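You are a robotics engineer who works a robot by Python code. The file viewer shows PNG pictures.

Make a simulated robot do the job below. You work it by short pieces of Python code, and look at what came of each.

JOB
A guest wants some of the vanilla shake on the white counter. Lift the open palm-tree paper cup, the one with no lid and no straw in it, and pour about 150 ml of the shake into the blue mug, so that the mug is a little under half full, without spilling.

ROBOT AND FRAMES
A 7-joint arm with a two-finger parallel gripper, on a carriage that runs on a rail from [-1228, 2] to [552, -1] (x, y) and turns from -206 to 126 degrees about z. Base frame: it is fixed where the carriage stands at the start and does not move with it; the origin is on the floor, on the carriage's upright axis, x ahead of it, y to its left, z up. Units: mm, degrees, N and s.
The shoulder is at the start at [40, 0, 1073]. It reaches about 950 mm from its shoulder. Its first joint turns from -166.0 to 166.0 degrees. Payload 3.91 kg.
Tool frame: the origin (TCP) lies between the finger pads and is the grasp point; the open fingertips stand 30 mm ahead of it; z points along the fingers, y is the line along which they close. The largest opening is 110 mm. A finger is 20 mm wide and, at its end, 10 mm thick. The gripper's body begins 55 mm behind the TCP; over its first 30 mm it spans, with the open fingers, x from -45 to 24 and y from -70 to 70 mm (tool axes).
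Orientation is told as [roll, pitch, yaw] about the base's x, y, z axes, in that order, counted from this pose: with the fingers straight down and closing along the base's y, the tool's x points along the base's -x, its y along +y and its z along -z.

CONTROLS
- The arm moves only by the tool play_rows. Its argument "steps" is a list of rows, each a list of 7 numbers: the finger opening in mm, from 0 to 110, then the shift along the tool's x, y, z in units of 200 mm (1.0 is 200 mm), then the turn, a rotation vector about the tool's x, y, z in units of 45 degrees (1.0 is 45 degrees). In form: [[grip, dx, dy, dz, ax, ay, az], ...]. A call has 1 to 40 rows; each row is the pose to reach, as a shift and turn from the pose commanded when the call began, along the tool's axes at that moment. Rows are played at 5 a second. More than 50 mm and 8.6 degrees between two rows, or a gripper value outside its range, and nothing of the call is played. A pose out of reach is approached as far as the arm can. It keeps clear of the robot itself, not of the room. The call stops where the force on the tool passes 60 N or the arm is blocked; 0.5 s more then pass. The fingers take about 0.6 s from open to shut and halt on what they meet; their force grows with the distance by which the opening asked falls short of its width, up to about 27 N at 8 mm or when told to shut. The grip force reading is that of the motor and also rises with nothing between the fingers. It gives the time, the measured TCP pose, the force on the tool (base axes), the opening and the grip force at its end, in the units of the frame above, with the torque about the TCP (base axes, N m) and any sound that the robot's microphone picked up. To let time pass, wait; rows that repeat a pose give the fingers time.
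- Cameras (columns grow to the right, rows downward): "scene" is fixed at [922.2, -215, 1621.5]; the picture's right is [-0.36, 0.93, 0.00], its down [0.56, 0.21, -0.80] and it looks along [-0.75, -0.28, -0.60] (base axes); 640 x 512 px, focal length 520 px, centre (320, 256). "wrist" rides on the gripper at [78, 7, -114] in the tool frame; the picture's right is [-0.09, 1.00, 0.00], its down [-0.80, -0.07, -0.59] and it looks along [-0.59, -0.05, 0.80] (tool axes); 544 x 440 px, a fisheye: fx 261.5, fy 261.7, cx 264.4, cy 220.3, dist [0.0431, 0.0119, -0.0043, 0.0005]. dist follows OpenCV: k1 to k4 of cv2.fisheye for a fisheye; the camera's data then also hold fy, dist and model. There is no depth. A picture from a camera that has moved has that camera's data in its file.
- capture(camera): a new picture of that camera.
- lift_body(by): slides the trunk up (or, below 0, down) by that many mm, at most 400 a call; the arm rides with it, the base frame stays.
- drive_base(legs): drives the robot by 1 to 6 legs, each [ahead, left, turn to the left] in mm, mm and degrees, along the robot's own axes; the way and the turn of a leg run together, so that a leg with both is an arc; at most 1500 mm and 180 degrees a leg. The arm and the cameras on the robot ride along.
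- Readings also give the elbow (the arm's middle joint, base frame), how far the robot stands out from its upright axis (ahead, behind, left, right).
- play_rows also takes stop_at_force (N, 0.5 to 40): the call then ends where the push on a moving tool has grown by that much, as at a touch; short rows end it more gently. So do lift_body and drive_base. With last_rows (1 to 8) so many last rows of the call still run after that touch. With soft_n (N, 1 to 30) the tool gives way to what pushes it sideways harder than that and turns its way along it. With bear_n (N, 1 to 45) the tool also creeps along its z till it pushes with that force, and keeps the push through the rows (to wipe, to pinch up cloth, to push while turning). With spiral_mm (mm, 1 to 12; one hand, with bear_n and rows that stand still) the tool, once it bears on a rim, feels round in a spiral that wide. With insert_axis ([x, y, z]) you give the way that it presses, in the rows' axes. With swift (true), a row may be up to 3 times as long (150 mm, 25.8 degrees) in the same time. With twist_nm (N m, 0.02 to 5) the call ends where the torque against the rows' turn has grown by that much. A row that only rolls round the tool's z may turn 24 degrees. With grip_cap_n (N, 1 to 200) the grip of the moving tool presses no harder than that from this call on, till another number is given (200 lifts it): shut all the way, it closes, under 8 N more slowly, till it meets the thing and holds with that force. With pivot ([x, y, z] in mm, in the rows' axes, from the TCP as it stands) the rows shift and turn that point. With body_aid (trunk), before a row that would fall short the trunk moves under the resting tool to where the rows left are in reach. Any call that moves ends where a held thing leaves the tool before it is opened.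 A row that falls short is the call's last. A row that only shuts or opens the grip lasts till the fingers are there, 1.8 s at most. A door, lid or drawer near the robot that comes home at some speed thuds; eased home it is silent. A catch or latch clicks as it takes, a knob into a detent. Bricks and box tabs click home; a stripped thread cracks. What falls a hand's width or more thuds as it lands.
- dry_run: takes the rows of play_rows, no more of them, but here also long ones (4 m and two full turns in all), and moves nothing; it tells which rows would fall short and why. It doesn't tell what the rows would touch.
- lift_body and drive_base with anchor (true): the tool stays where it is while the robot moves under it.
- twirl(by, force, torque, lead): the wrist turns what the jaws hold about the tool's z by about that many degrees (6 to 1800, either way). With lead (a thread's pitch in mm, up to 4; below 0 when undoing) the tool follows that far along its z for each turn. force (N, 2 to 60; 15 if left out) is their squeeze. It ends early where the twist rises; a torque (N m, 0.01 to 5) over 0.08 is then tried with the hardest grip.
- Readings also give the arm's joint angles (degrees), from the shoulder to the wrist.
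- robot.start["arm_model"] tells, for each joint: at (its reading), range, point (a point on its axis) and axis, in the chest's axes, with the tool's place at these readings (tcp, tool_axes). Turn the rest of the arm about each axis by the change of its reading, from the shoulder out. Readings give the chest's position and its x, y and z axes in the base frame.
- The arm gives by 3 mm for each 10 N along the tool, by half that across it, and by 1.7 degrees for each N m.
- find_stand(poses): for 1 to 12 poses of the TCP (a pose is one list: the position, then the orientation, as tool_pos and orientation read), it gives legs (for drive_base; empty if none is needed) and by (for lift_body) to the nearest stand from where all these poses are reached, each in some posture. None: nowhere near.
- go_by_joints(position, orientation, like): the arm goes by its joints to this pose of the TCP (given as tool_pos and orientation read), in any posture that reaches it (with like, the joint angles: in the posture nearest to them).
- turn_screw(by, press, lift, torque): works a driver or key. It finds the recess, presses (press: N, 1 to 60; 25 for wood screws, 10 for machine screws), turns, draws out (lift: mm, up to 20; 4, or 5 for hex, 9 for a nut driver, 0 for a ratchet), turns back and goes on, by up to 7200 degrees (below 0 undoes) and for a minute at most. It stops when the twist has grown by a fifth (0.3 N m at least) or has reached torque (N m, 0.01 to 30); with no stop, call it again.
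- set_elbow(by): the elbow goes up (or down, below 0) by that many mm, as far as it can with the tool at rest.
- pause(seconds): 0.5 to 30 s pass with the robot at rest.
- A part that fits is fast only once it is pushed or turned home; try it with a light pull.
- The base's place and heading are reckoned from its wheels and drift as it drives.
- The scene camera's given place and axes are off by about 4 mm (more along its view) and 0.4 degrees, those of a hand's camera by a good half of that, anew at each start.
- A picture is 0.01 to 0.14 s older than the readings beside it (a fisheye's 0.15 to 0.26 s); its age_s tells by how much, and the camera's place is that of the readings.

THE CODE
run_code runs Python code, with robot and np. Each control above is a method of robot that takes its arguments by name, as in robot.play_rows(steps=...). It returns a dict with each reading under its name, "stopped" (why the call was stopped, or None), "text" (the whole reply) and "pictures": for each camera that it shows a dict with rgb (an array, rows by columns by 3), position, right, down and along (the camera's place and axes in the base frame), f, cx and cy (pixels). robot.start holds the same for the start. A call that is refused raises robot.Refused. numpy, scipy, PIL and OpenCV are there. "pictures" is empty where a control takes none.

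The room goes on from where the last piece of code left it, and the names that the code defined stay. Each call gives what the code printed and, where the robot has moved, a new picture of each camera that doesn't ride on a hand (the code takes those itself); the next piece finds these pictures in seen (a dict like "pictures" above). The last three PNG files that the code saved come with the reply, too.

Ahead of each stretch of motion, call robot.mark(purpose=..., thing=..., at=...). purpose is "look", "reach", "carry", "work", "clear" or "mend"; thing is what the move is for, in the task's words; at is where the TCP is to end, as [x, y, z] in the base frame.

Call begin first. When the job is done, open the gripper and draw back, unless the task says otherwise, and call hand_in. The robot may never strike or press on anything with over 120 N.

Request:
begin()

```text
The code runs in /workdir/runs/start0.
time: 0.0
tool_pos: [300.5, -326.1, 1305.1]
orientation: [0.0, 0.0, 0.0]
contact_force: [0.0, 0.3, 0.2]
moment: [0.03, -0.01, -0.01]
opening: 109.9
grasp_force: 0.1
joint angles: [74.1, 3.7, 24.2, 83.1, -1.5, 93.5, -50.0]
elbow: [73.5, -53.0, 1448.7]
trunk travel left (down, up): [-518.0, 72.0]
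robot x, y, heading: [0.2, 0.4, -0.1]
stands out: [763.0, 1438.0, 220.0, 397.0]
chest position: [-1.2, -0.4, 1073.5]
chest axes: [[1.0, 0.0, 0.0], [0.0, 1.0, 0.0], [0.0, 0.0, 1.0]]
at 0 s; pictures: scene
```

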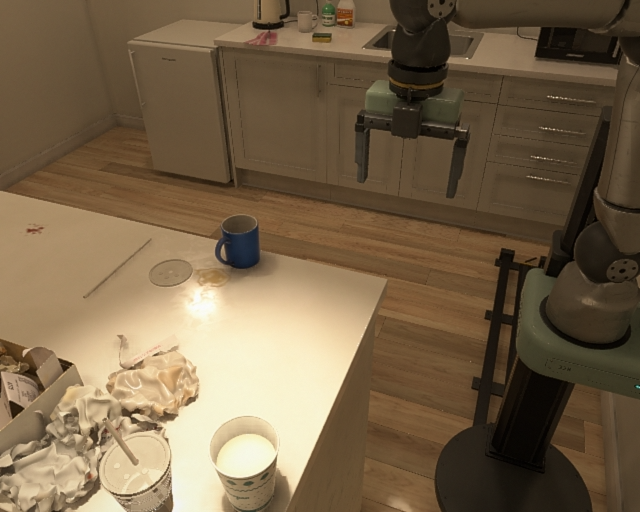

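```python
import json
from PIL import Image
s=robot.start
print({k:v for k,v in s.items() if k not in('pictures','text')})
sc=robot.capture(camera='scene'); wr=robot.capture(camera='wrist')
for r in (sc,wr):
    for k,p in r['pictures'].items():
        print(k,{a:b for a,b in p.items() if a!='rgb'})
S0=sc['pictures']['scene']; W0=wr['pictures']['wrist']
Image.fromarray(S0['rgb']).resize((1600,1280),Image.LANCZOS).save('s0.png')
Image.fromarray(W0['rgb']).resize((1360,1100),Image.LANCZOS).save('w0.png')
```

```text
{'stopped': None, 'time': 0.0, 'tool_pos': [300.5, -326.1, 1305.1], 'orientation': [0.0, 0.0, 0.0], 'contact_force': [0.0, 0.3, 0.2], 'moment': [0.03, -0.01, -0.01], 'opening': 109.9, 'grasp_force': 0.1, 'joint angles': [74.1, 3.7, 24.2, 83.1, -1.5, 93.5, -50.0], 'elbow': [73.5, -53.0, 1448.7], 'trunk travel left (down, up)': [-518.0, 72.0], 'robot x, y, heading': [0.2, 0.4, -0.1], 'stands out': [763.0, 1438.0, 220.0, 397.0], 'chest position': [-1.2, -0.4, 1073.5], 'chest axes': [[1.0, 0.0, 0.0], [0.0, 1.0, 0.0], [0.0, 0.0, 1.0]], 'arm_model': {'at': [74.11, 3.68, 24.19, 83.09, -1.48, 93.53, -50.03], 'range': [[-164.0, 164.0], [-84.0, 118.0], [-147.0, 147.0], [2.0, 147.0], [-164.0, 164.0], [-115.0, 115.0], [-172.0, 172.0]], 'point': [[40.0, 0.0, -160.0], [40.0, 0.0, 0.0], [42.0, -7.0, 113.8], [71.0, -52.3, 377.0], [142.6, -139.3, 421.9], [299.4, -326.6, 437.0], [299.5, -326.6, 367.0]], 'axis': [[0.0, 0.0, -1.0], [0.9618, 0.2738, 0.0], [0.0176, -0.0617, 0.9979], [0.7654, 0.6431, 0.0263], [0.6408, -0.7652, 0.062], [0.7667, 0.642, 0.0005], [0.0006, 0.0, -1.0]], 'slides': [False, False, False, False, False, False, False], 'tcp': [299.5, -326.6, 232.0], 'tool_axes': [[-1.0, 0.0004, -0.0006], [0.0004, 1.0, 0.0], [0.0006, 0.0, -1.0]]}}
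scene {'position': array([ 922.2, -215. , 1621.5]), 'right': array([-0.356 ,  0.9345,  0.    ]), 'down': array([ 0.5597,  0.2132, -0.8008]), 'along': array([-0.7483, -0.285 , -0.599 ]), 'f': 520.3, 'cx': 320.0, 'cy': 256.0, 'age_s': 0.054}
wrist {'position': array([ 221.9, -319.3, 1420.8]), 'right': array([ 0.0889,  0.9961, -0.0012]), 'down': array([ 0.7997, -0.0707,  0.5961]), 'along': array([ 0.5937, -0.0539, -0.8029]), 'f': 261.5, 'cx': 264.4, 'cy': 220.3, 'fy': 261.7, 'dist': array([ 0.0431,  0.0119, -0.0043,  0.0005]), 'model': 'fisheye', 'age_s': 0.23}
at 0 s; pictures: s0.png, w0.png
```

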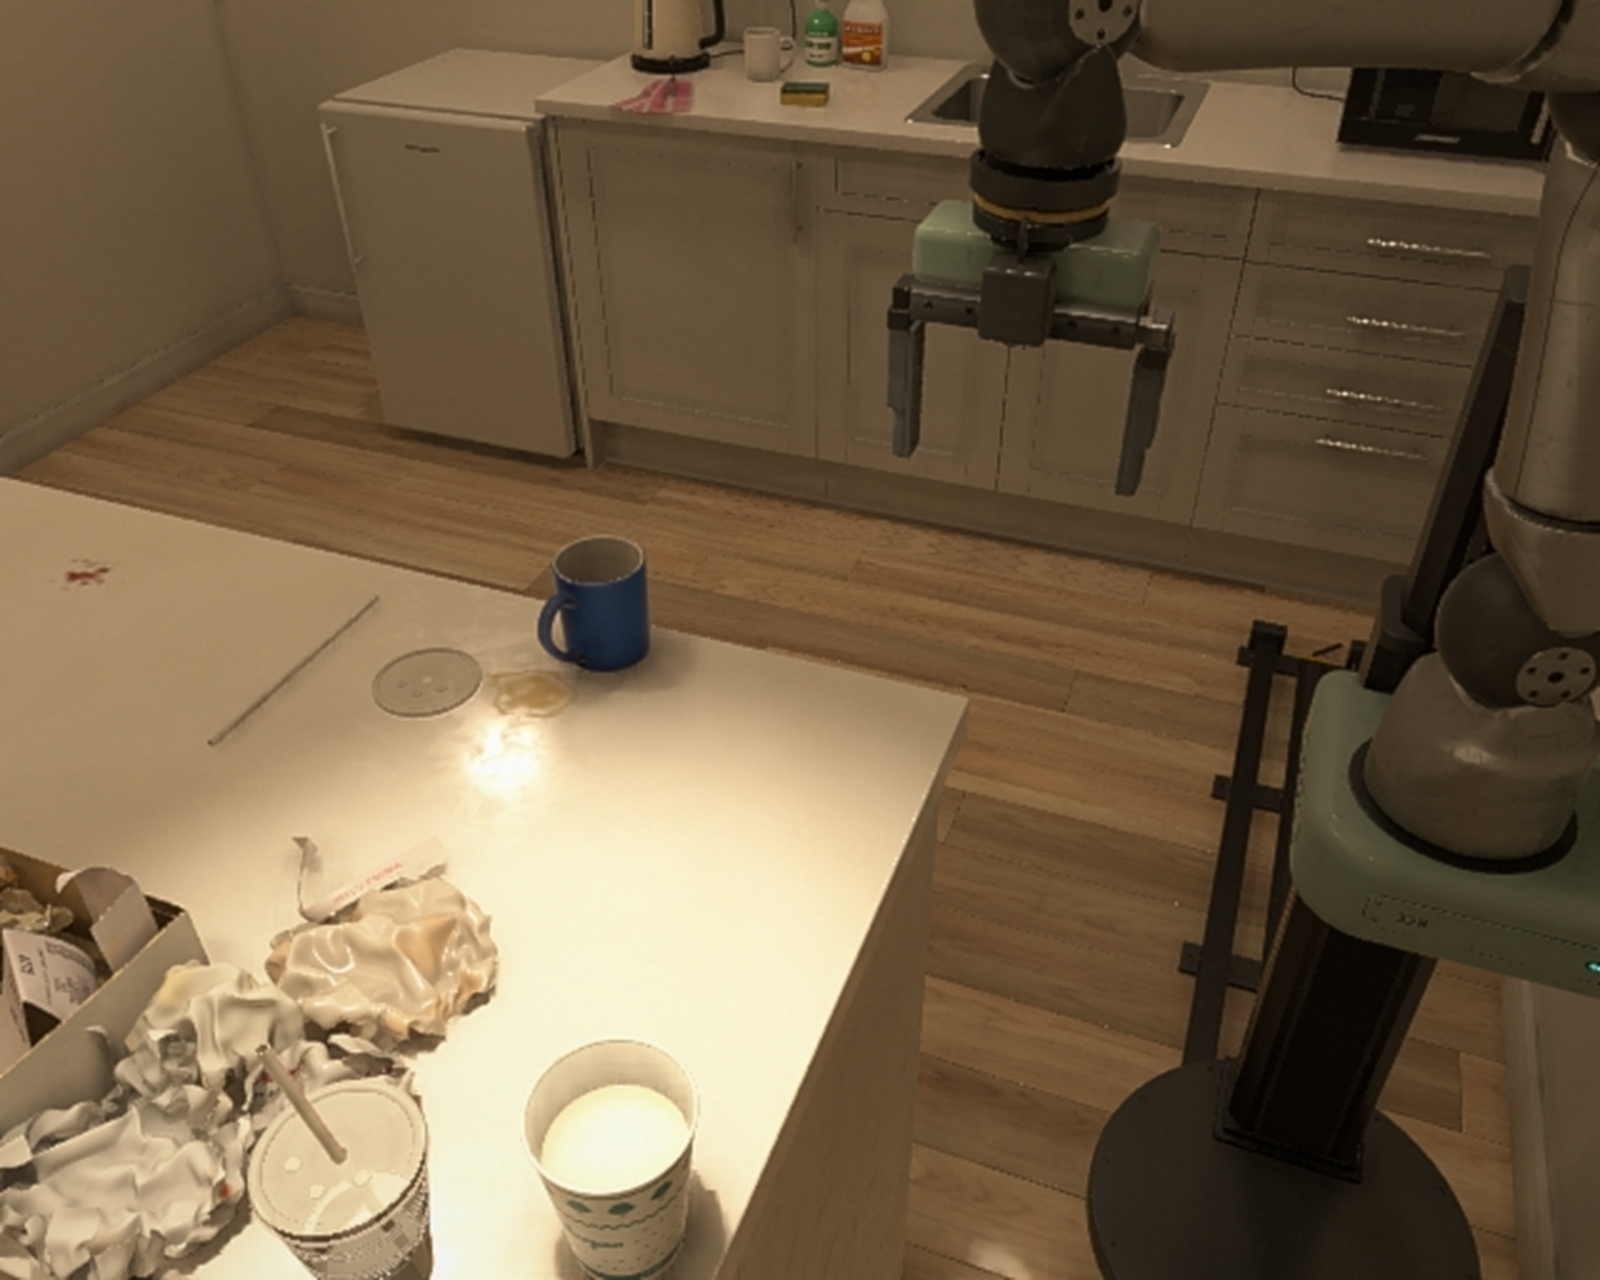

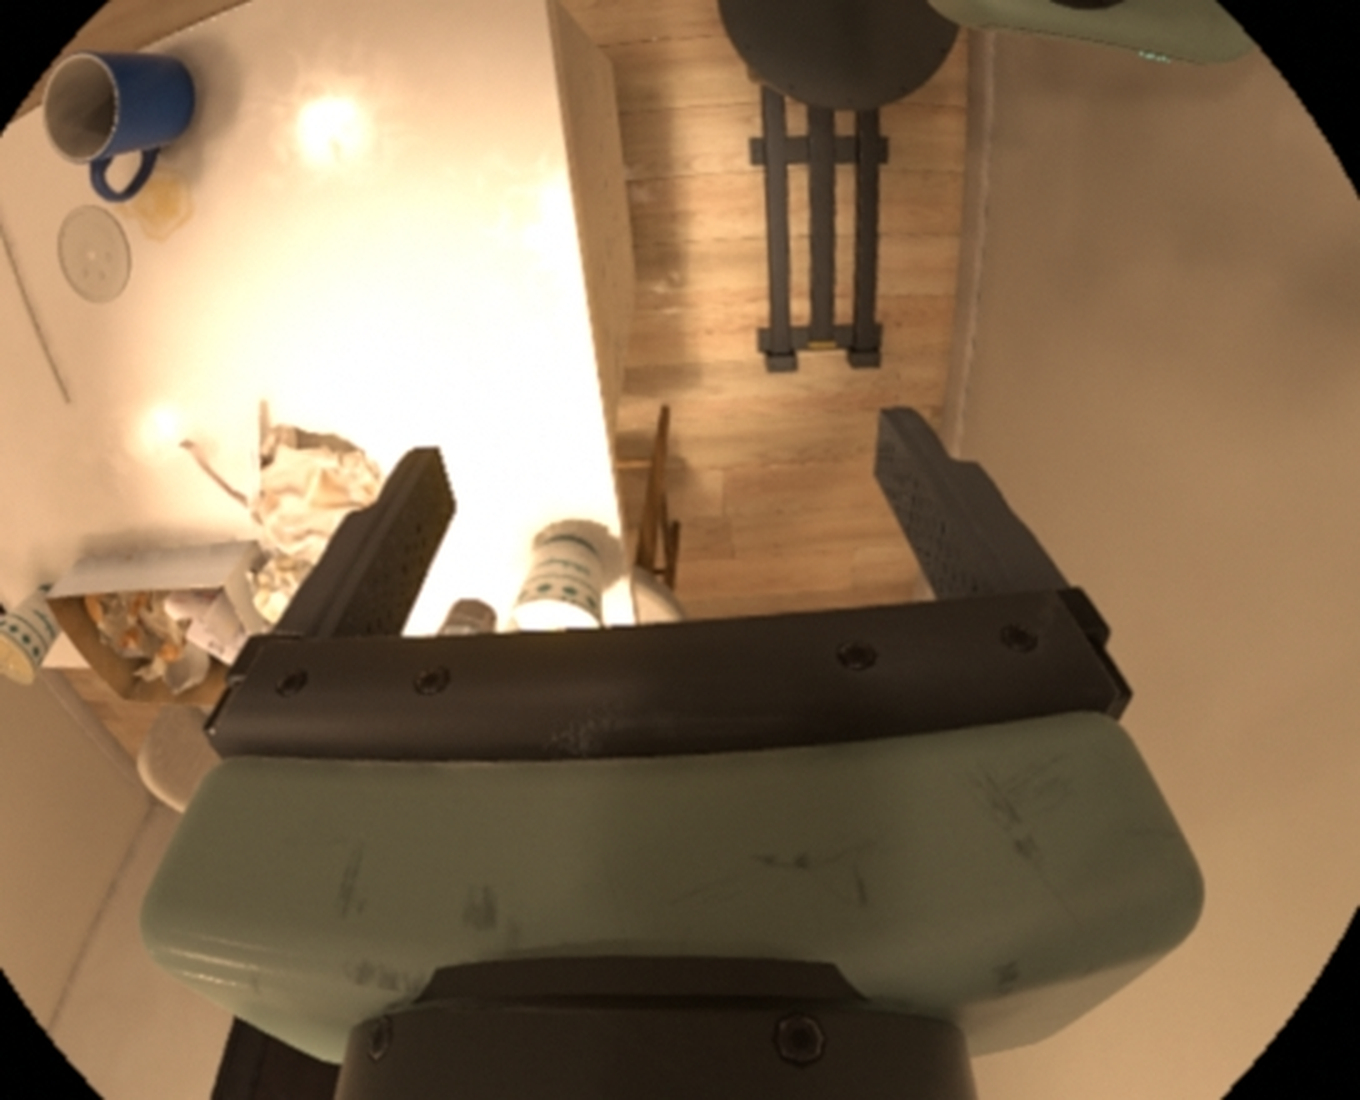

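```python
import cv2
from scipy.spatial.transform import Rotation as Rot
from scipy.optimize import least_squares
from PIL import ImageDraw
def camR(p):
    M=np.array([p['right'],p['down'],p['along']],float).T
    u,_,vt=np.linalg.svd(M); return u@vt
def ray(p,u,v):
    if p.get('model')=='fisheye':
        K=np.array([[p['f'],0,p['cx']],[0,p['fy'],p['cy']],[0,0,1.]])
        x=(u-p['cx'])/p['f'];y=(v-p['cy'])/p['fy'];td=np.hypot(x,y);t=td;k=p['dist']
        for i in range(20):
            t=td/(1+k[0]*t**2+k[1]*t**4+k[2]*t**6+k[3]*t**8)
        d=np.array([np.sin(t)*x/max(td,1e-9),np.sin(t)*y/max(td,1e-9),np.cos(t)])
    else:
        d=np.array([(u-p['cx'])/p['f'],(v-p['cy'])/p['f'],1.]);d/=np.linalg.norm(d)
    return np.array(p['position'],float),camR(p)@d
def proj(p,X):
    X=np.atleast_2d(X); c=(X-np.array(p['position']))@camR(p)
    if p.get('model')=='fisheye':
        r=np.hypot(c[:,0],c[:,1]);t=np.arctan2(r,c[:,2]);k=p['dist']
        td=t*(1+k[0]*t**2+k[1]*t**4+k[2]*t**6+k[3]*t**8)
        return np.c_[p['cx']+p['f']*td*c[:,0]/r,p['cy']+p['fy']*td*c[:,1]/r]
    return np.c_[p['cx']+p['f']*c[:,0]/c[:,2],p['cy']+p['f']*c[:,1]/c[:,2]]
def onz(p,u,v,z):
    o,d=ray(p,u,v); return o+d*(z-o[2])/d[2]
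def tri(*obs):
    A=np.zeros((3,3));b=np.zeros(3);rs=[]
    for p,u,v in obs:
        o,d=ray(p,u,v);M=np.eye(3)-np.outer(d,d);A+=M;b+=M@o;rs.append((o,M))
    X=np.linalg.solve(A,b); return X.round(1),[round(float(np.linalg.norm(M@(X-o))),1) for o,M in rs]
def crop(p,box,sc,name,curves=(),grid=10,gamma=1.0):
    x0,y0,x1,y1=box
    a=p['rgb']
    if gamma!=1: a=(255*(a/255.)**gamma).astype(np.uint8)
    im=Image.fromarray(a).crop(box).resize(((x1-x0)*sc,(y1-y0)*sc),Image.BICUBIC)
    d=ImageDraw.Draw(im)
    if grid:
        for x in range((x0//grid+1)*grid,x1,grid):
            X=(x-x0+.5)*sc; d.line([(X,0),(X,8)],fill=(255,0,0)); d.text((X+2,8),str(x),fill=(255,0,0))
            for y in range((y0//grid+1)*grid,y1,grid):
                Y=(y-y0+.5)*sc; d.ellipse([X-1,Y-1,X+1,Y+1],fill=(255,0,0))
        for y in range((y0//grid+1)*grid,y1,grid):
            Y=(y-y0+.5)*sc; d.line([(0,Y),(8,Y)],fill=(255,0,0)); d.text((10,Y-4),str(y),fill=(255,0,0))
    for c in curves:
        for u,v in proj(p,c):
            X=(u-x0+.5)*sc;Y=(v-y0+.5)*sc; d.ellipse([X-1.2,Y-1.2,X+1.2,Y+1.2],fill=(0,255,0))
    im.save(name)
def avgcap(cam,n=6):
    ps=[robot.capture(camera=cam)['pictures'][cam] for i in range(n)]
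    p=dict(ps[-1]); p['rgb']=np.mean([q['rgb'] for q in ps],0).round().astype(np.uint8); return p
crop(S0,(130,200,280,300),8,'a.png')
crop(S0,(190,400,300,512),9,'b.png')
crop(W0,(0,0,120,170),7,'c.png')
```

```text
at 0 s; pictures: a.png, b.png, c.png
```

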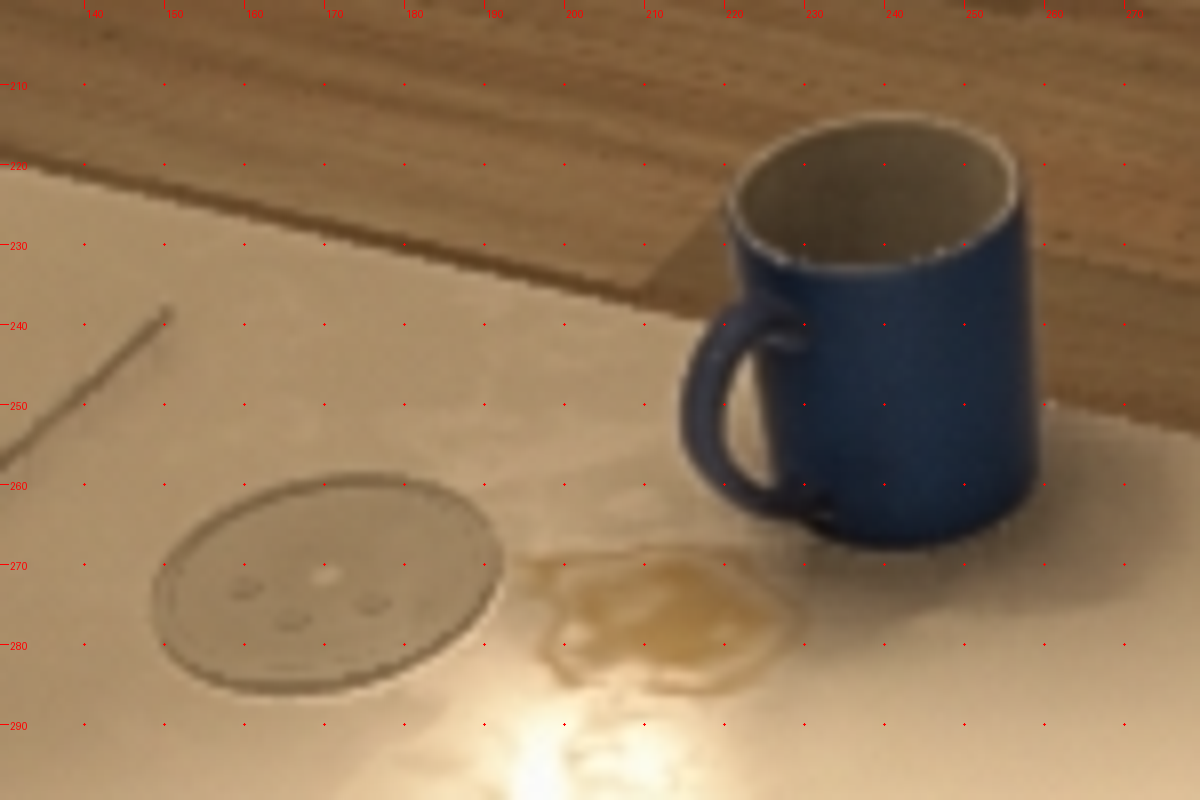

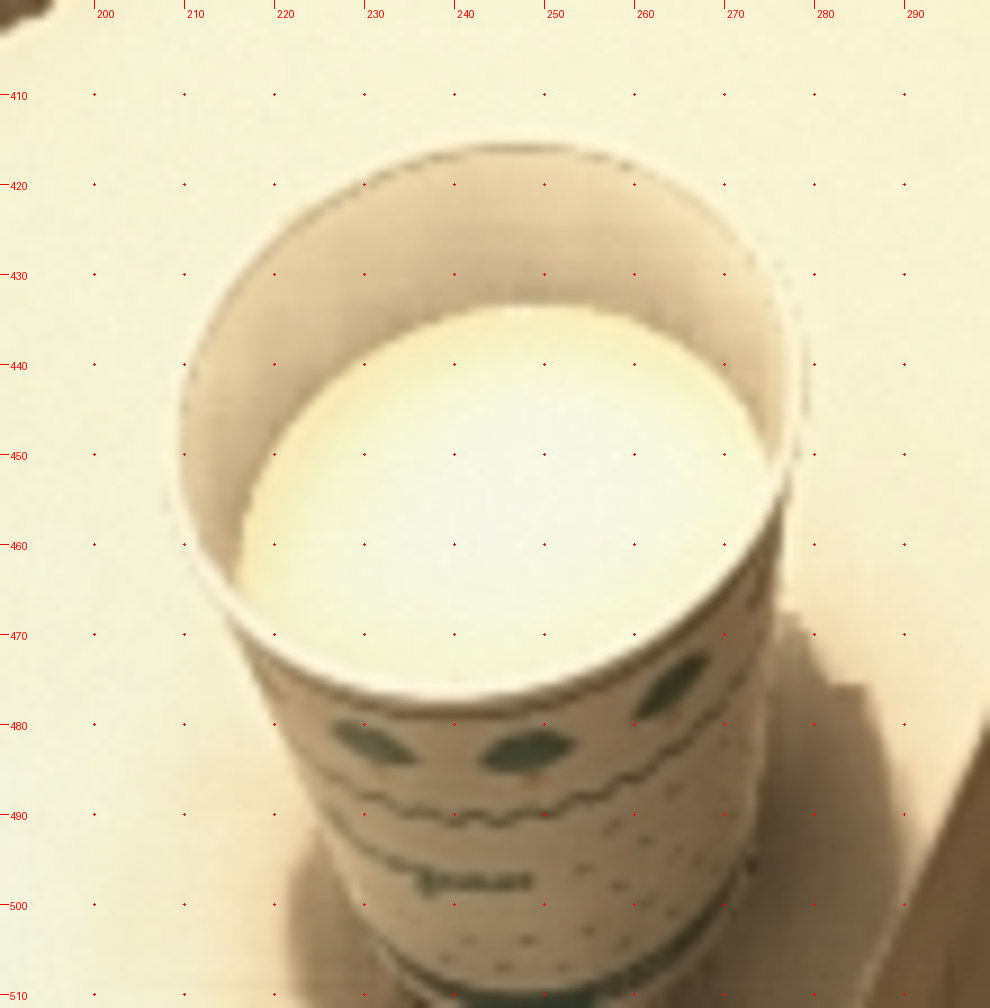

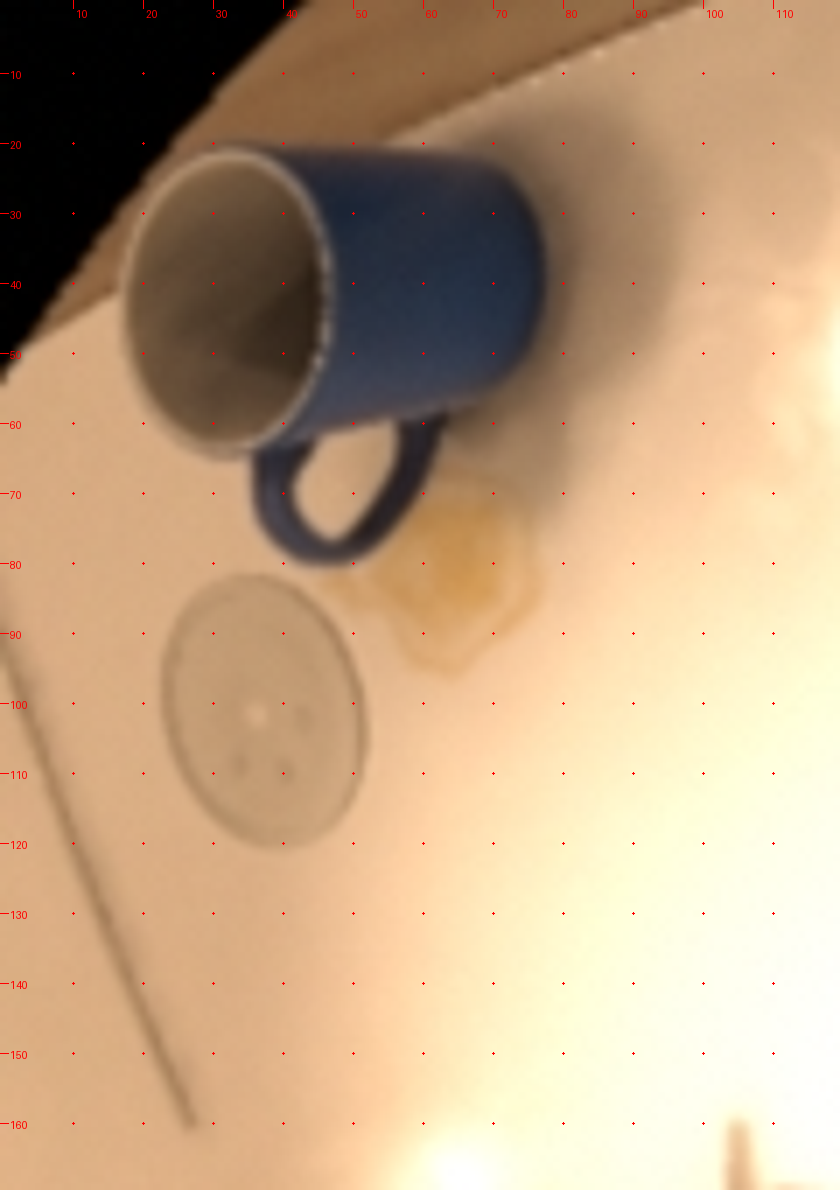

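```python
print('lid',tri((S0,170.2,271.3),(W0,36.3,101.6)))
print('straw end',tri((S0,84,297),(W0,26.8,160.5)))
print('stain',tri((S0,213,277),(W0,65,80)))
print('mug rim',tri((S0,238.6,223.5),(W0,32,42.8)))
crop(W0,(160,180,290,270),9,'a.png',gamma=2.5)
crop(W0,(0,140,160,300),7,'b.png',gamma=1.5)
crop(S0,(0,320,210,512),5,'c.png')
```

```text
lid (array([ 213.4, -833.2,  922.1]), [2.1, 2.1])
straw end (array([ 343.8, -953.7,  918.1]), [2.4, 2.4])
stain (array([ 192.2, -739.2,  915.2]), [0.1, 0.1])
mug rim (array([ 110.8, -711.4, 1010. ]), [0.9, 0.9])
at 0 s; pictures: a.png, b.png, c.png
```

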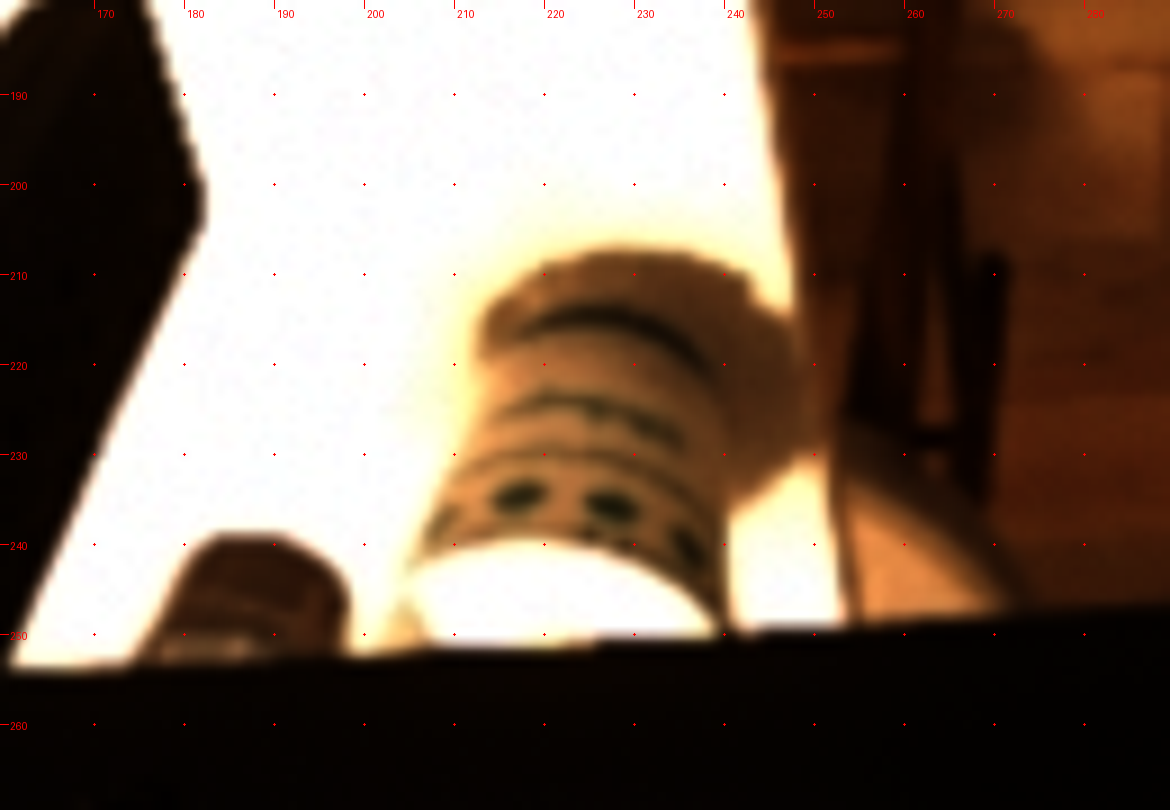

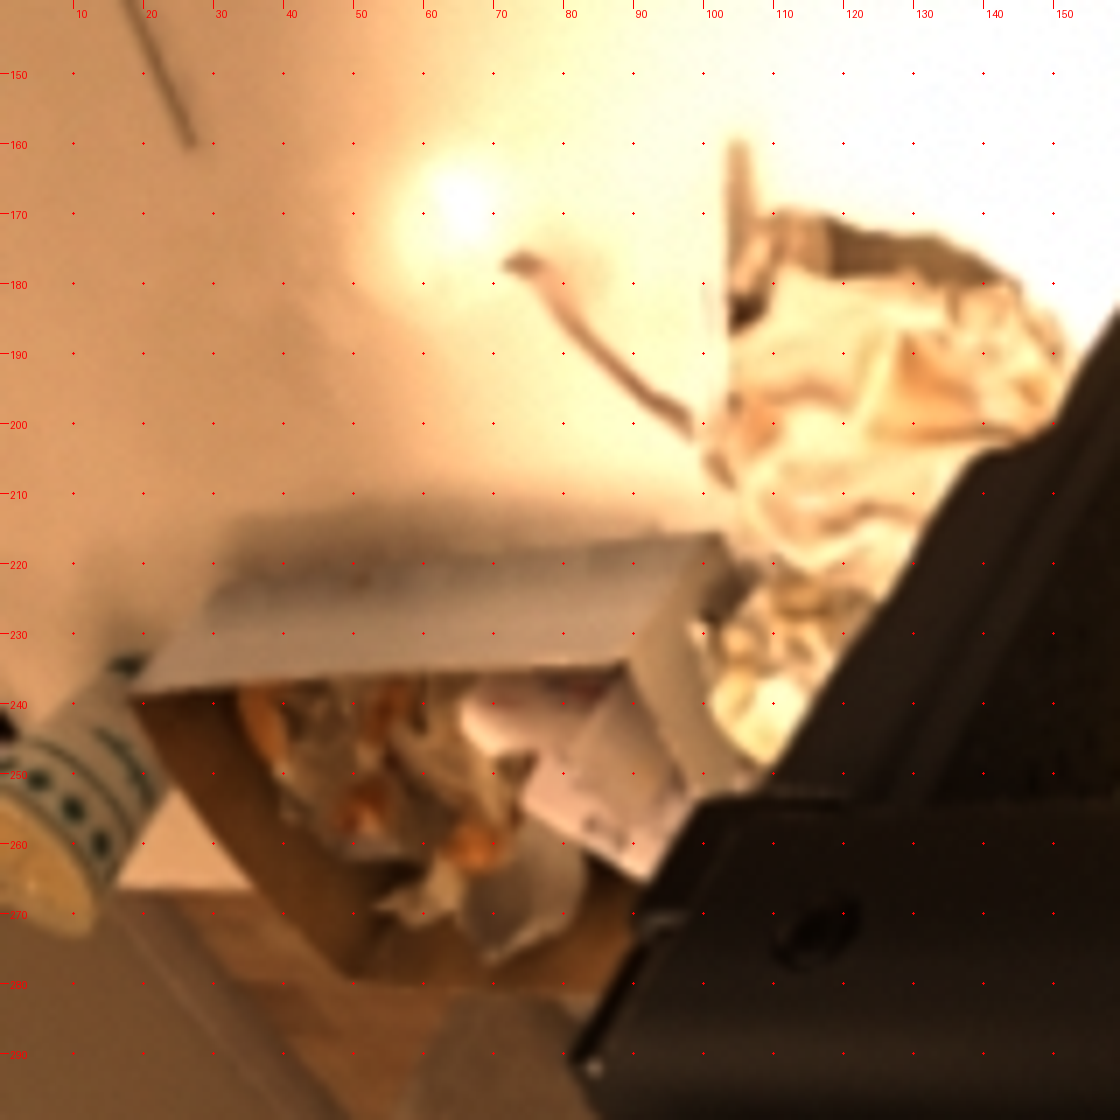

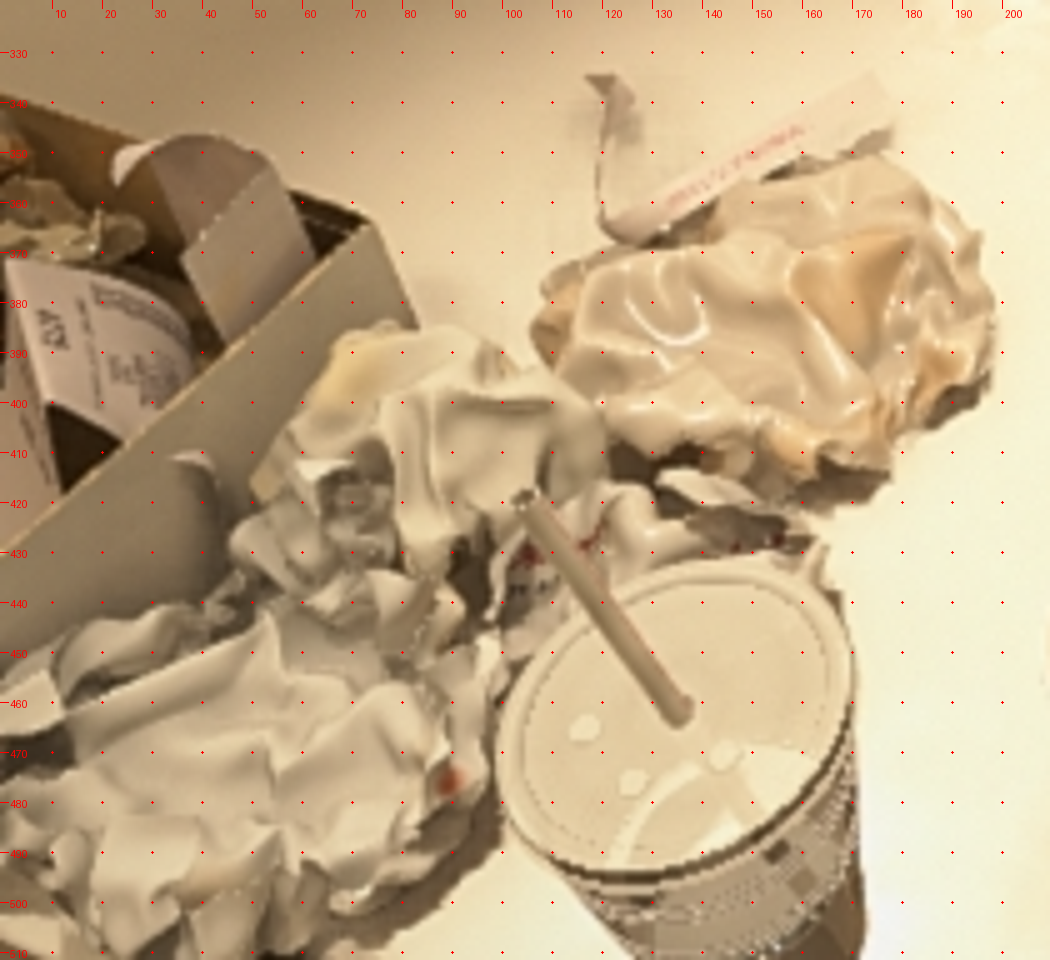

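```python
def circ(c,r,n=90,R=np.eye(3)):
    t=np.linspace(0,2*np.pi,n,endpoint=False); return np.array(c)+(np.c_[r*np.cos(t),r*np.sin(t),0*t])@R.T
def cpx(box,sc,pts): return [(box[0]+x/sc-.5,box[1]+y/sc-.5) for x,y in pts]
def fitcirc(obs,x0,fixz=None):
    def res(x):
        z=x[2] if fixz is None else fixz
        out=[]
        for p,pts in obs:
            for u,v in pts:
                X=onz(p,u,v,z); out.append(np.hypot(X[0]-x[0],X[1]-x[1])-x[3])
        return out
    r=least_squares(res,x0); return r.x.round(1),np.round(r.fun,1)
cupS=cpx((190,400),9,[(520,147),(400,170),(300,225),(222,310),(183,400),(185,500),(215,572),(290,660),(430,700),(560,680),(680,610),(760,510),(790,400),(775,300),(715,210),(620,160)])
cupW=cpx((160,180),9,[(415,565),(460,547),(520,539),(600,548),(660,574),(715,620)])
print('cup rim',fitcirc([(S0,cupS),(W0,cupW)],[600,-420,1040,45]))
for z in (1030,1040,1050,1060): print(z,fitcirc([(S0,cupS)],[600,-420,z,45],z)[0])
liqS=cpx((190,400),9,[(540,303),(450,318),(370,355),(300,410),(255,480),(240,550),(630,316),(700,355),(750,410)])
for z in (990,1000,1010,1020): print('liq',z,fitcirc([(S0,liqS)],[600,-420,z,45],z)[0])
mugS=cpx((130,200),8,[(895,117),(820,128),(760,160),(733,200),(750,240),(800,263),(860,270),(940,255),(995,222),(1015,185),(1000,150),(955,125)])
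mugW=cpx((0,0),7,[(232,155),(175,180),(135,250),(125,320),(145,400),(185,442),(230,452),(285,420),(320,350),(327,280),(310,215),(275,170)])
print('mug rim',fitcirc([(S0,mugS),(W0,mugW)],[110,-711,1010,40]))
mbS=cpx((130,200),8,[(840,540),(890,549),(950,542),(1000,520),(1030,492)])
mbW=cpx((0,0),7,[(500,165),(530,205),(546,270),(535,340),(500,385)])
print('mug base',fitcirc([(S0,mbS),(W0,mbW)],[110,-711,915,40]))
lidS=cpx((0,320),5,[(740,560),(640,580),(540,660),(498,760),(540,850),(630,880),(740,850),(830,760),(855,670),(820,590)])
for z in (1020,1040,1060): print('lidded',z,fitcirc([(S0,lidS)],[650,-520,z,45],z)[0])
print('lidded base',onz(W0,186,239,915), 'cup base',onz(W0,226,213,915))
print('edge',[onz(S0,u,v,915).round() for u,v in [(387,279),(287,511),(0,191),(340,390)]])
print('edgeW',[onz(W0,u,v,915).round() for u,v in [(219,0),(243,180),(253,248),(99,0)]])
print('wrapper',[onz(S0,u,v,925).round() for u,v in [(198,385),(175,352),(175,415),(165,432)]])
```

```text
cup rim (array([ 593.7, -444.8, 1028.9,   43.6]), array([ 0.2, -0.1, -0.3, -0.3, -0.2, -0.6, -0.7,  0.9,  0.8,  0.4, -0.3,
       -0.5, -0.6, -0.2,  0.7,  0.5,  1. ,  0.1, -0.5, -0.3, -0.4,  0.3]))
1030 [ 594.3 -444.3 1031.2   43.5]
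1040 [ 599.9 -440.4 1040.    42.8]
1050 [ 605.4 -436.5 1050.    42.1]
1060 [ 611.  -432.6 1060.    41.3]
liq 990 [ 590.6 -446.4 2221.4   40.1]
liq 1000 [ 595.8 -442.7 1019.4   39.5]
liq 1010 [ 601.1 -439.  1019.7   38.9]
liq 1020 [ 606.3 -435.4 1020.    38.2]
mug rim (array([ 110.9, -712.4, 1010. ,   37.4]), array([-1.2, -2.7, -3.5, -1.9, -0.4,  0.3,  1.3,  1.8,  1.9,  2.1,  1.4,
        0.3,  0.3,  0.8,  1. ,  2.2,  3. ,  2.1,  0.7, -1.6, -2.8, -2.4,
       -1.8, -0.7]))
mug base (array([ 110.8, -710.6,  915.2,   34.7]), array([-0.7,  0.2,  1. ,  1.7,  2.6,  0.6, -2.2, -3. , -0.8,  0.7]))
lidded 1020 [ 658.9 -564.3 1020.    43.6]
lidded 1040 [ 667.7 -552.7 2330.1   42.1]
lidded 1060 [ 676.4 -541.1 1059.    40.7]
lidded base [ 638.59336772 -563.4331988   915.        ] cup base [ 566.38475206 -442.23063716  915.        ]
edge [array([  65., -388.,  915.]), array([ 601., -386.,  915.]), array([   74., -1470.,   915.]), array([ 380., -385.,  915.])]
edgeW [array([ 122., -389.,  915.]), array([ 483., -390.,  915.]), array([ 683., -391.,  915.]), array([  62., -614.,  915.])]
wrapper [array([ 463., -609.,  925.]), array([ 413., -687.,  925.]), array([ 528., -612.,  925.]), array([ 560., -608.,  925.])]
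at 0 s; pictures: none, as the robot has not moved
```

```python
AM=s['arm_model']; q0=np.array(AM['at']); PT=np.array(AM['point']); AX=np.array(AM['axis']); RG=np.array(AM['range'])
CH=np.array(s['chest position'])
R0=np.diag([-1.,1,-1])
def o2R(o): return Rot.from_euler('xyz',o,degrees=True).as_matrix()@R0
def R2o(R): return Rot.from_matrix(R@R0.T).as_euler('xyz',degrees=True)
def fk(q,ch=None):
    ch=CH if ch is None else np.array(ch)
    R=np.eye(3);t=np.zeros(3);pts=[]
    for i in range(7):
        pts.append(R@PT[i]+t+ch)
        Ri=Rot.from_rotvec(AX[i]/np.linalg.norm(AX[i])*np.radians(q[i]-q0[i])).as_matrix()
        t=t+R@(PT[i]-Ri@PT[i]);R=R@Ri
    return R@np.array(AM['tcp'])+t+ch,R@np.array(AM['tool_axes']).T,np.array(pts)
def ik(p,R,qs):
    def res(q):
        a,b,_=fk(q); return np.r_[a-p,Rot.from_matrix(b@R.T).as_rotvec()*500,(q-qs)*0.05]
    r=least_squares(res,np.clip(qs,RG[:,0]+.1,RG[:,1]-.1),bounds=(RG[:,0],RG[:,1])); return r.x,np.linalg.norm(r.fun[:6])
def side(h,roll=0):
    h=np.radians(h); z=np.array([np.cos(h),np.sin(h),0]);x=np.array([0,0,1.]);y=np.cross(z,x)
    return np.c_[x,y,z]@Rot.from_euler('z',roll,degrees=True).as_matrix()
def rows(p0,Rr,poses,grip):
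    out=[]
    for i,(p,R) in enumerate(poses):
        g=grip[i] if hasattr(grip,'__len__') else grip
        out.append([float(g)]+list(Rr.T@(p-p0)/200)+list(np.degrees(Rot.from_matrix(Rr.T@R).as_rotvec())/45))
    return [[float(v) for v in r] for r in out]
def ease(t): return t*t*(3-2*t)
def mj(t): return t**3*(10-15*t+6*t*t)
def slerp(Ra,Rb,t): return Ra@Rot.from_rotvec(Rot.from_matrix(Ra.T@Rb).as_rotvec()*t).as_matrix()
def bez(P,t):
    P=[np.array(p,float) for p in P]
    while len(P)>1: P=[a*(1-t)+b*t for a,b in zip(P[:-1],P[1:])]
    return P[0]
def show(r): print({k:r[k] for k in r if k not in('pictures','text','chest axes','stands out')})
Pc=np.array(s['tool_pos']);Rc=o2R(s['orientation'])
HG=-92
Ppre=np.array([598,-325,1015.])
N=24
path1=[(bez([Pc,[520,-310,1230],Ppre],ease(i/N)),slerp(Rc,side(HG),ease(i/N))) for i in range(1,N+1)]
q=q0.copy()
for i,(p,R) in enumerate(path1):
    q,e=ik(p,R,q)
    if i%4==3: print(p.round(),q.round(),round(e,1),fk(q)[2][3].round())
more=[(np.array([594,-445,970.]),side(HG)),(np.array([594,-445,1080.]),side(HG)),(np.array([300,-560,1100.]),side(-108)),(np.array([40,-665,1090.]),side(-122)),(np.array([45,-670,1040.]),side(-122,-45)),(np.array([45,-670,1050.]),side(-122,-75))]
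pp,RR=path1[-1]
for p,R in more:
    for t in np.linspace(0,1,8)[1:]: q,e=ik(pp+(p-pp)*t,slerp(RR,R,t),q)
    pp,RR=p,R; print(p,q.round(),round(e,1),fk(q)[2][3].round(),R[:,0].round(2))
print(robot.dry_run(steps=rows(Pc,Rc,path1+more,110))['text'])
print('handle',tri((S0,215,250),(W0,46,80)))
print(fitcirc([(S0,mugS)],[110,-711,1010,40],1010),fitcirc([(W0,mugW)],[110,-711,1010,40],1010))
```

```text
[ 332. -324. 1293.] [ 69.   7.  28.  82. -10.  92. -47.] 0.0 [  83.  -66. 1447.]
[ 405. -320. 1257.] [ 55.  15.  32.  81. -32.  92. -41.] 0.0 [ 130.  -97. 1432.]
[ 485. -318. 1195.] [ 40.  27.  30.  82. -59.  93. -40.] 0.0 [ 206. -118. 1396.]
[ 548. -319. 1117.] [ 30.  39.  24.  86. -82.  92. -40.] 0.0 [ 279. -120. 1345.]
[ 586. -323. 1046.] [ 24.  49.  18.  88. -99.  92. -40.] 0.0 [ 329. -116. 1293.]
[ 598. -325. 1015.] [  22.   54.   15.   89. -106.   92.  -40.] 0.0 [ 347. -114. 1268.]
[ 594. -445.  970.] [  29.   62.   10.   79. -113.   82.  -40.] 0.0 [ 349. -168. 1220.] [0. 0. 1.]
[ 594. -445. 1080.] [  30.   51.   11.   81. -110.   80.  -49.] 0.0 [ 316. -154. 1286.] [0. 0. 1.]
[ 300. -560. 1100.] [  50.   34.    2.  110. -116.   73.  -33.] 0.0 [ 197. -187. 1367.] [0. 0. 1.]
[  40. -665. 1090.] [  70.   37.   -9.  107. -127.   61.  -25.] 0.0 [ 120. -246. 1355.] [0. 0. 1.]
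[  45. -670. 1040.] [  64.   44.  -17.  105. -126.   61.  -62.] 0.0 [ 157. -267. 1320.] [ 0.6  -0.37  0.71]
[  45. -670. 1050.] [  59.   44.  -23.  105. -125.   57.  -91.] 0.0 [ 174. -258. 1321.] [ 0.82 -0.51  0.26]
every row is in reach
handle (array([ 181.9, -730.7,  981.9]), [0.5, 0.5])
(array([ 111.3, -709.9, 1010. ,   37.2]), array([ 0.1, -0.4, -0.8,  0.3,  0.7,  0.1,  0. , -0.4, -0.5,  0.1,  0.3,
        0.4])) (array([ 110.4, -714.8, 1010. ,   37.5]), array([ 0.6, -0.2, -1.2, -0.4,  0.8,  0.6,  0.3, -0.6, -0.8, -0.1,  0.2,
        0.6]))
at 0 s; pictures: scene
```

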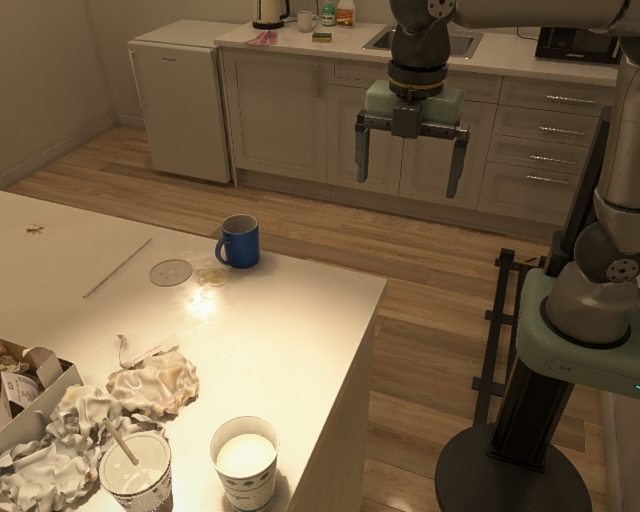

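```python
robot.mark(purpose='reach',thing='open palm-tree paper cup',at=[594,-445,972])
def play(path,grip,**kw):
    global Pc,Rc
    r=robot.play_rows(steps=rows(Pc,Rc,path,grip),**kw)
    if r['stopped']: Pc=np.array(r['tool_pos']);Rc=o2R(r['orientation']);print('STOPPED',r['text'])
    else: Pc,Rc=np.array(path[-1][0],float),path[-1][1]
    return r
r=play(path1,110); show(r)
print(Pc,R2o(Rc),np.degrees(Rot.from_matrix(o2R(r['orientation'])@Rc.T).as_rotvec()))
w=robot.capture(camera='wrist'); show(w); W1=w['pictures']['wrist']
print([robot.capture(camera='wrist').get('contact_force') for i in range(4)])
Image.fromarray(W1['rgb']).resize((1360,1100),Image.LANCZOS).save('w1.png')
```

```text
{'stopped': None, 'time': 5.1, 'tool_pos': [597.7, -324.7, 1016.1], 'orientation': [-63.2, 89.7, 24.6], 'contact_force': [0.4, 0.3, -0.4], 'moment': [-0.03, 0.01, 0.0], 'opening': 109.9, 'grasp_force': 0.1, 'joint angles': [22.4, 53.6, 15.2, 89.1, -106.1, 92.4, -39.5], 'elbow': [348.8, -112.0, 1269.1], "joints allow a turn about the tool's z of": [220.0, -130.0], 'trunk travel left (down, up)': [-518.0, 72.0], 'robot x, y, heading': [0.2, 0.4, -0.1], 'chest position': [-1.2, -0.4, 1073.0]}
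solution.py:74: UserWarning: Gimbal lock detected. Setting third angle to zero since it is not possible to uniquely determine all angles.
[ 598. -325. 1015.] [-88.  90.   0.] [ 0.12536019 -0.27255259 -0.19999954]
{'stopped': None, 'taken': ''}
[None, None, None, None]
at 5 s; pictures: scene, w1.png
```

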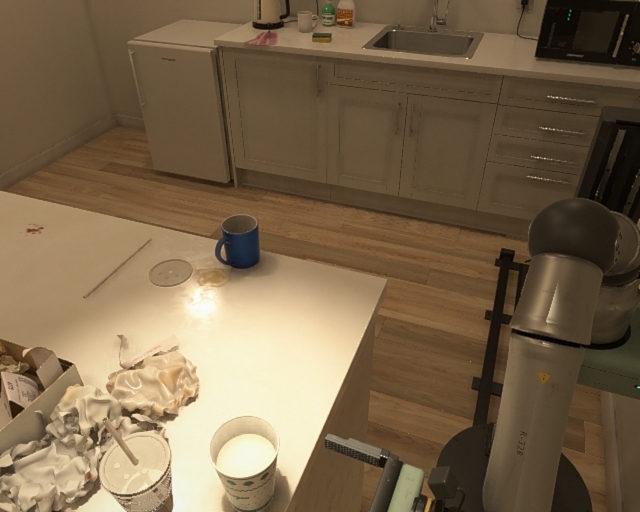

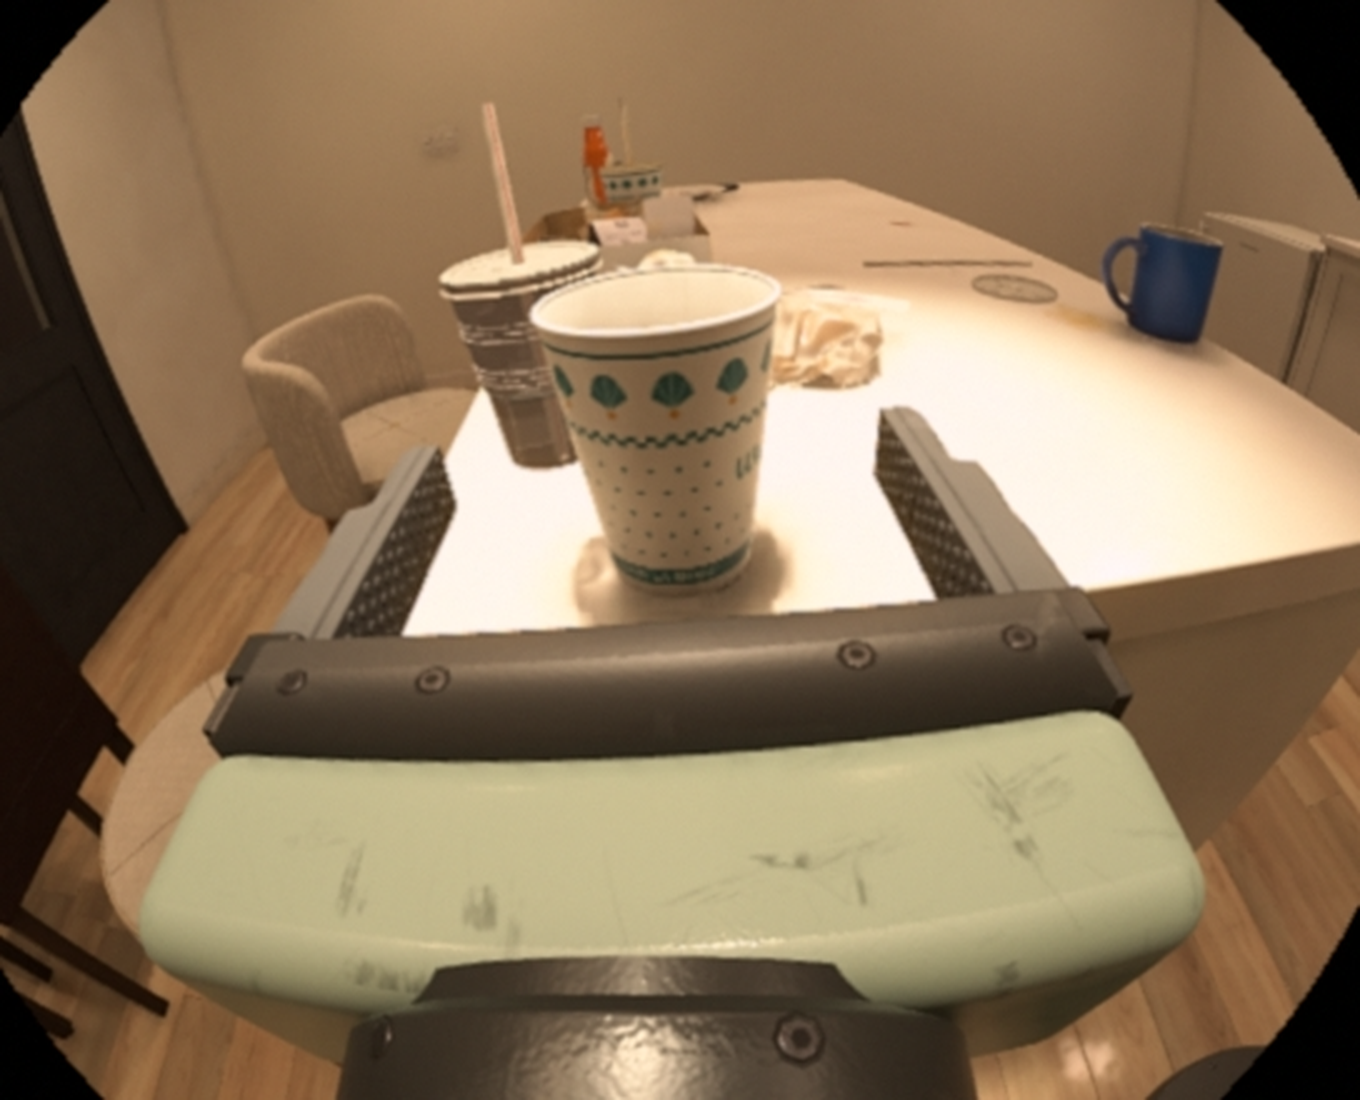

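```python
import warnings; warnings.filterwarnings('ignore')
W1=avgcap('wrist',4); S1=avgcap('scene',4)
print(W1['position'])
crop(W1,(200,95,330,250),7,'a.png',curves=[circ([593.7,-444.8,1028.9],43.6,40),circ([593.7,-444.8,915],29,30)],gamma=1.6)
crop(W1,(425,75,505,150),12,'b.png',curves=[circ([111,-712,1010],37.4,20),circ([111,-712,915],37,20)])
crop(S1,(200,405,290,512),10,'c.png',gamma=3)
```

```text
[ 594.7 -211.  1093.8]
at 5 s; pictures: a.png, b.png, c.png
```

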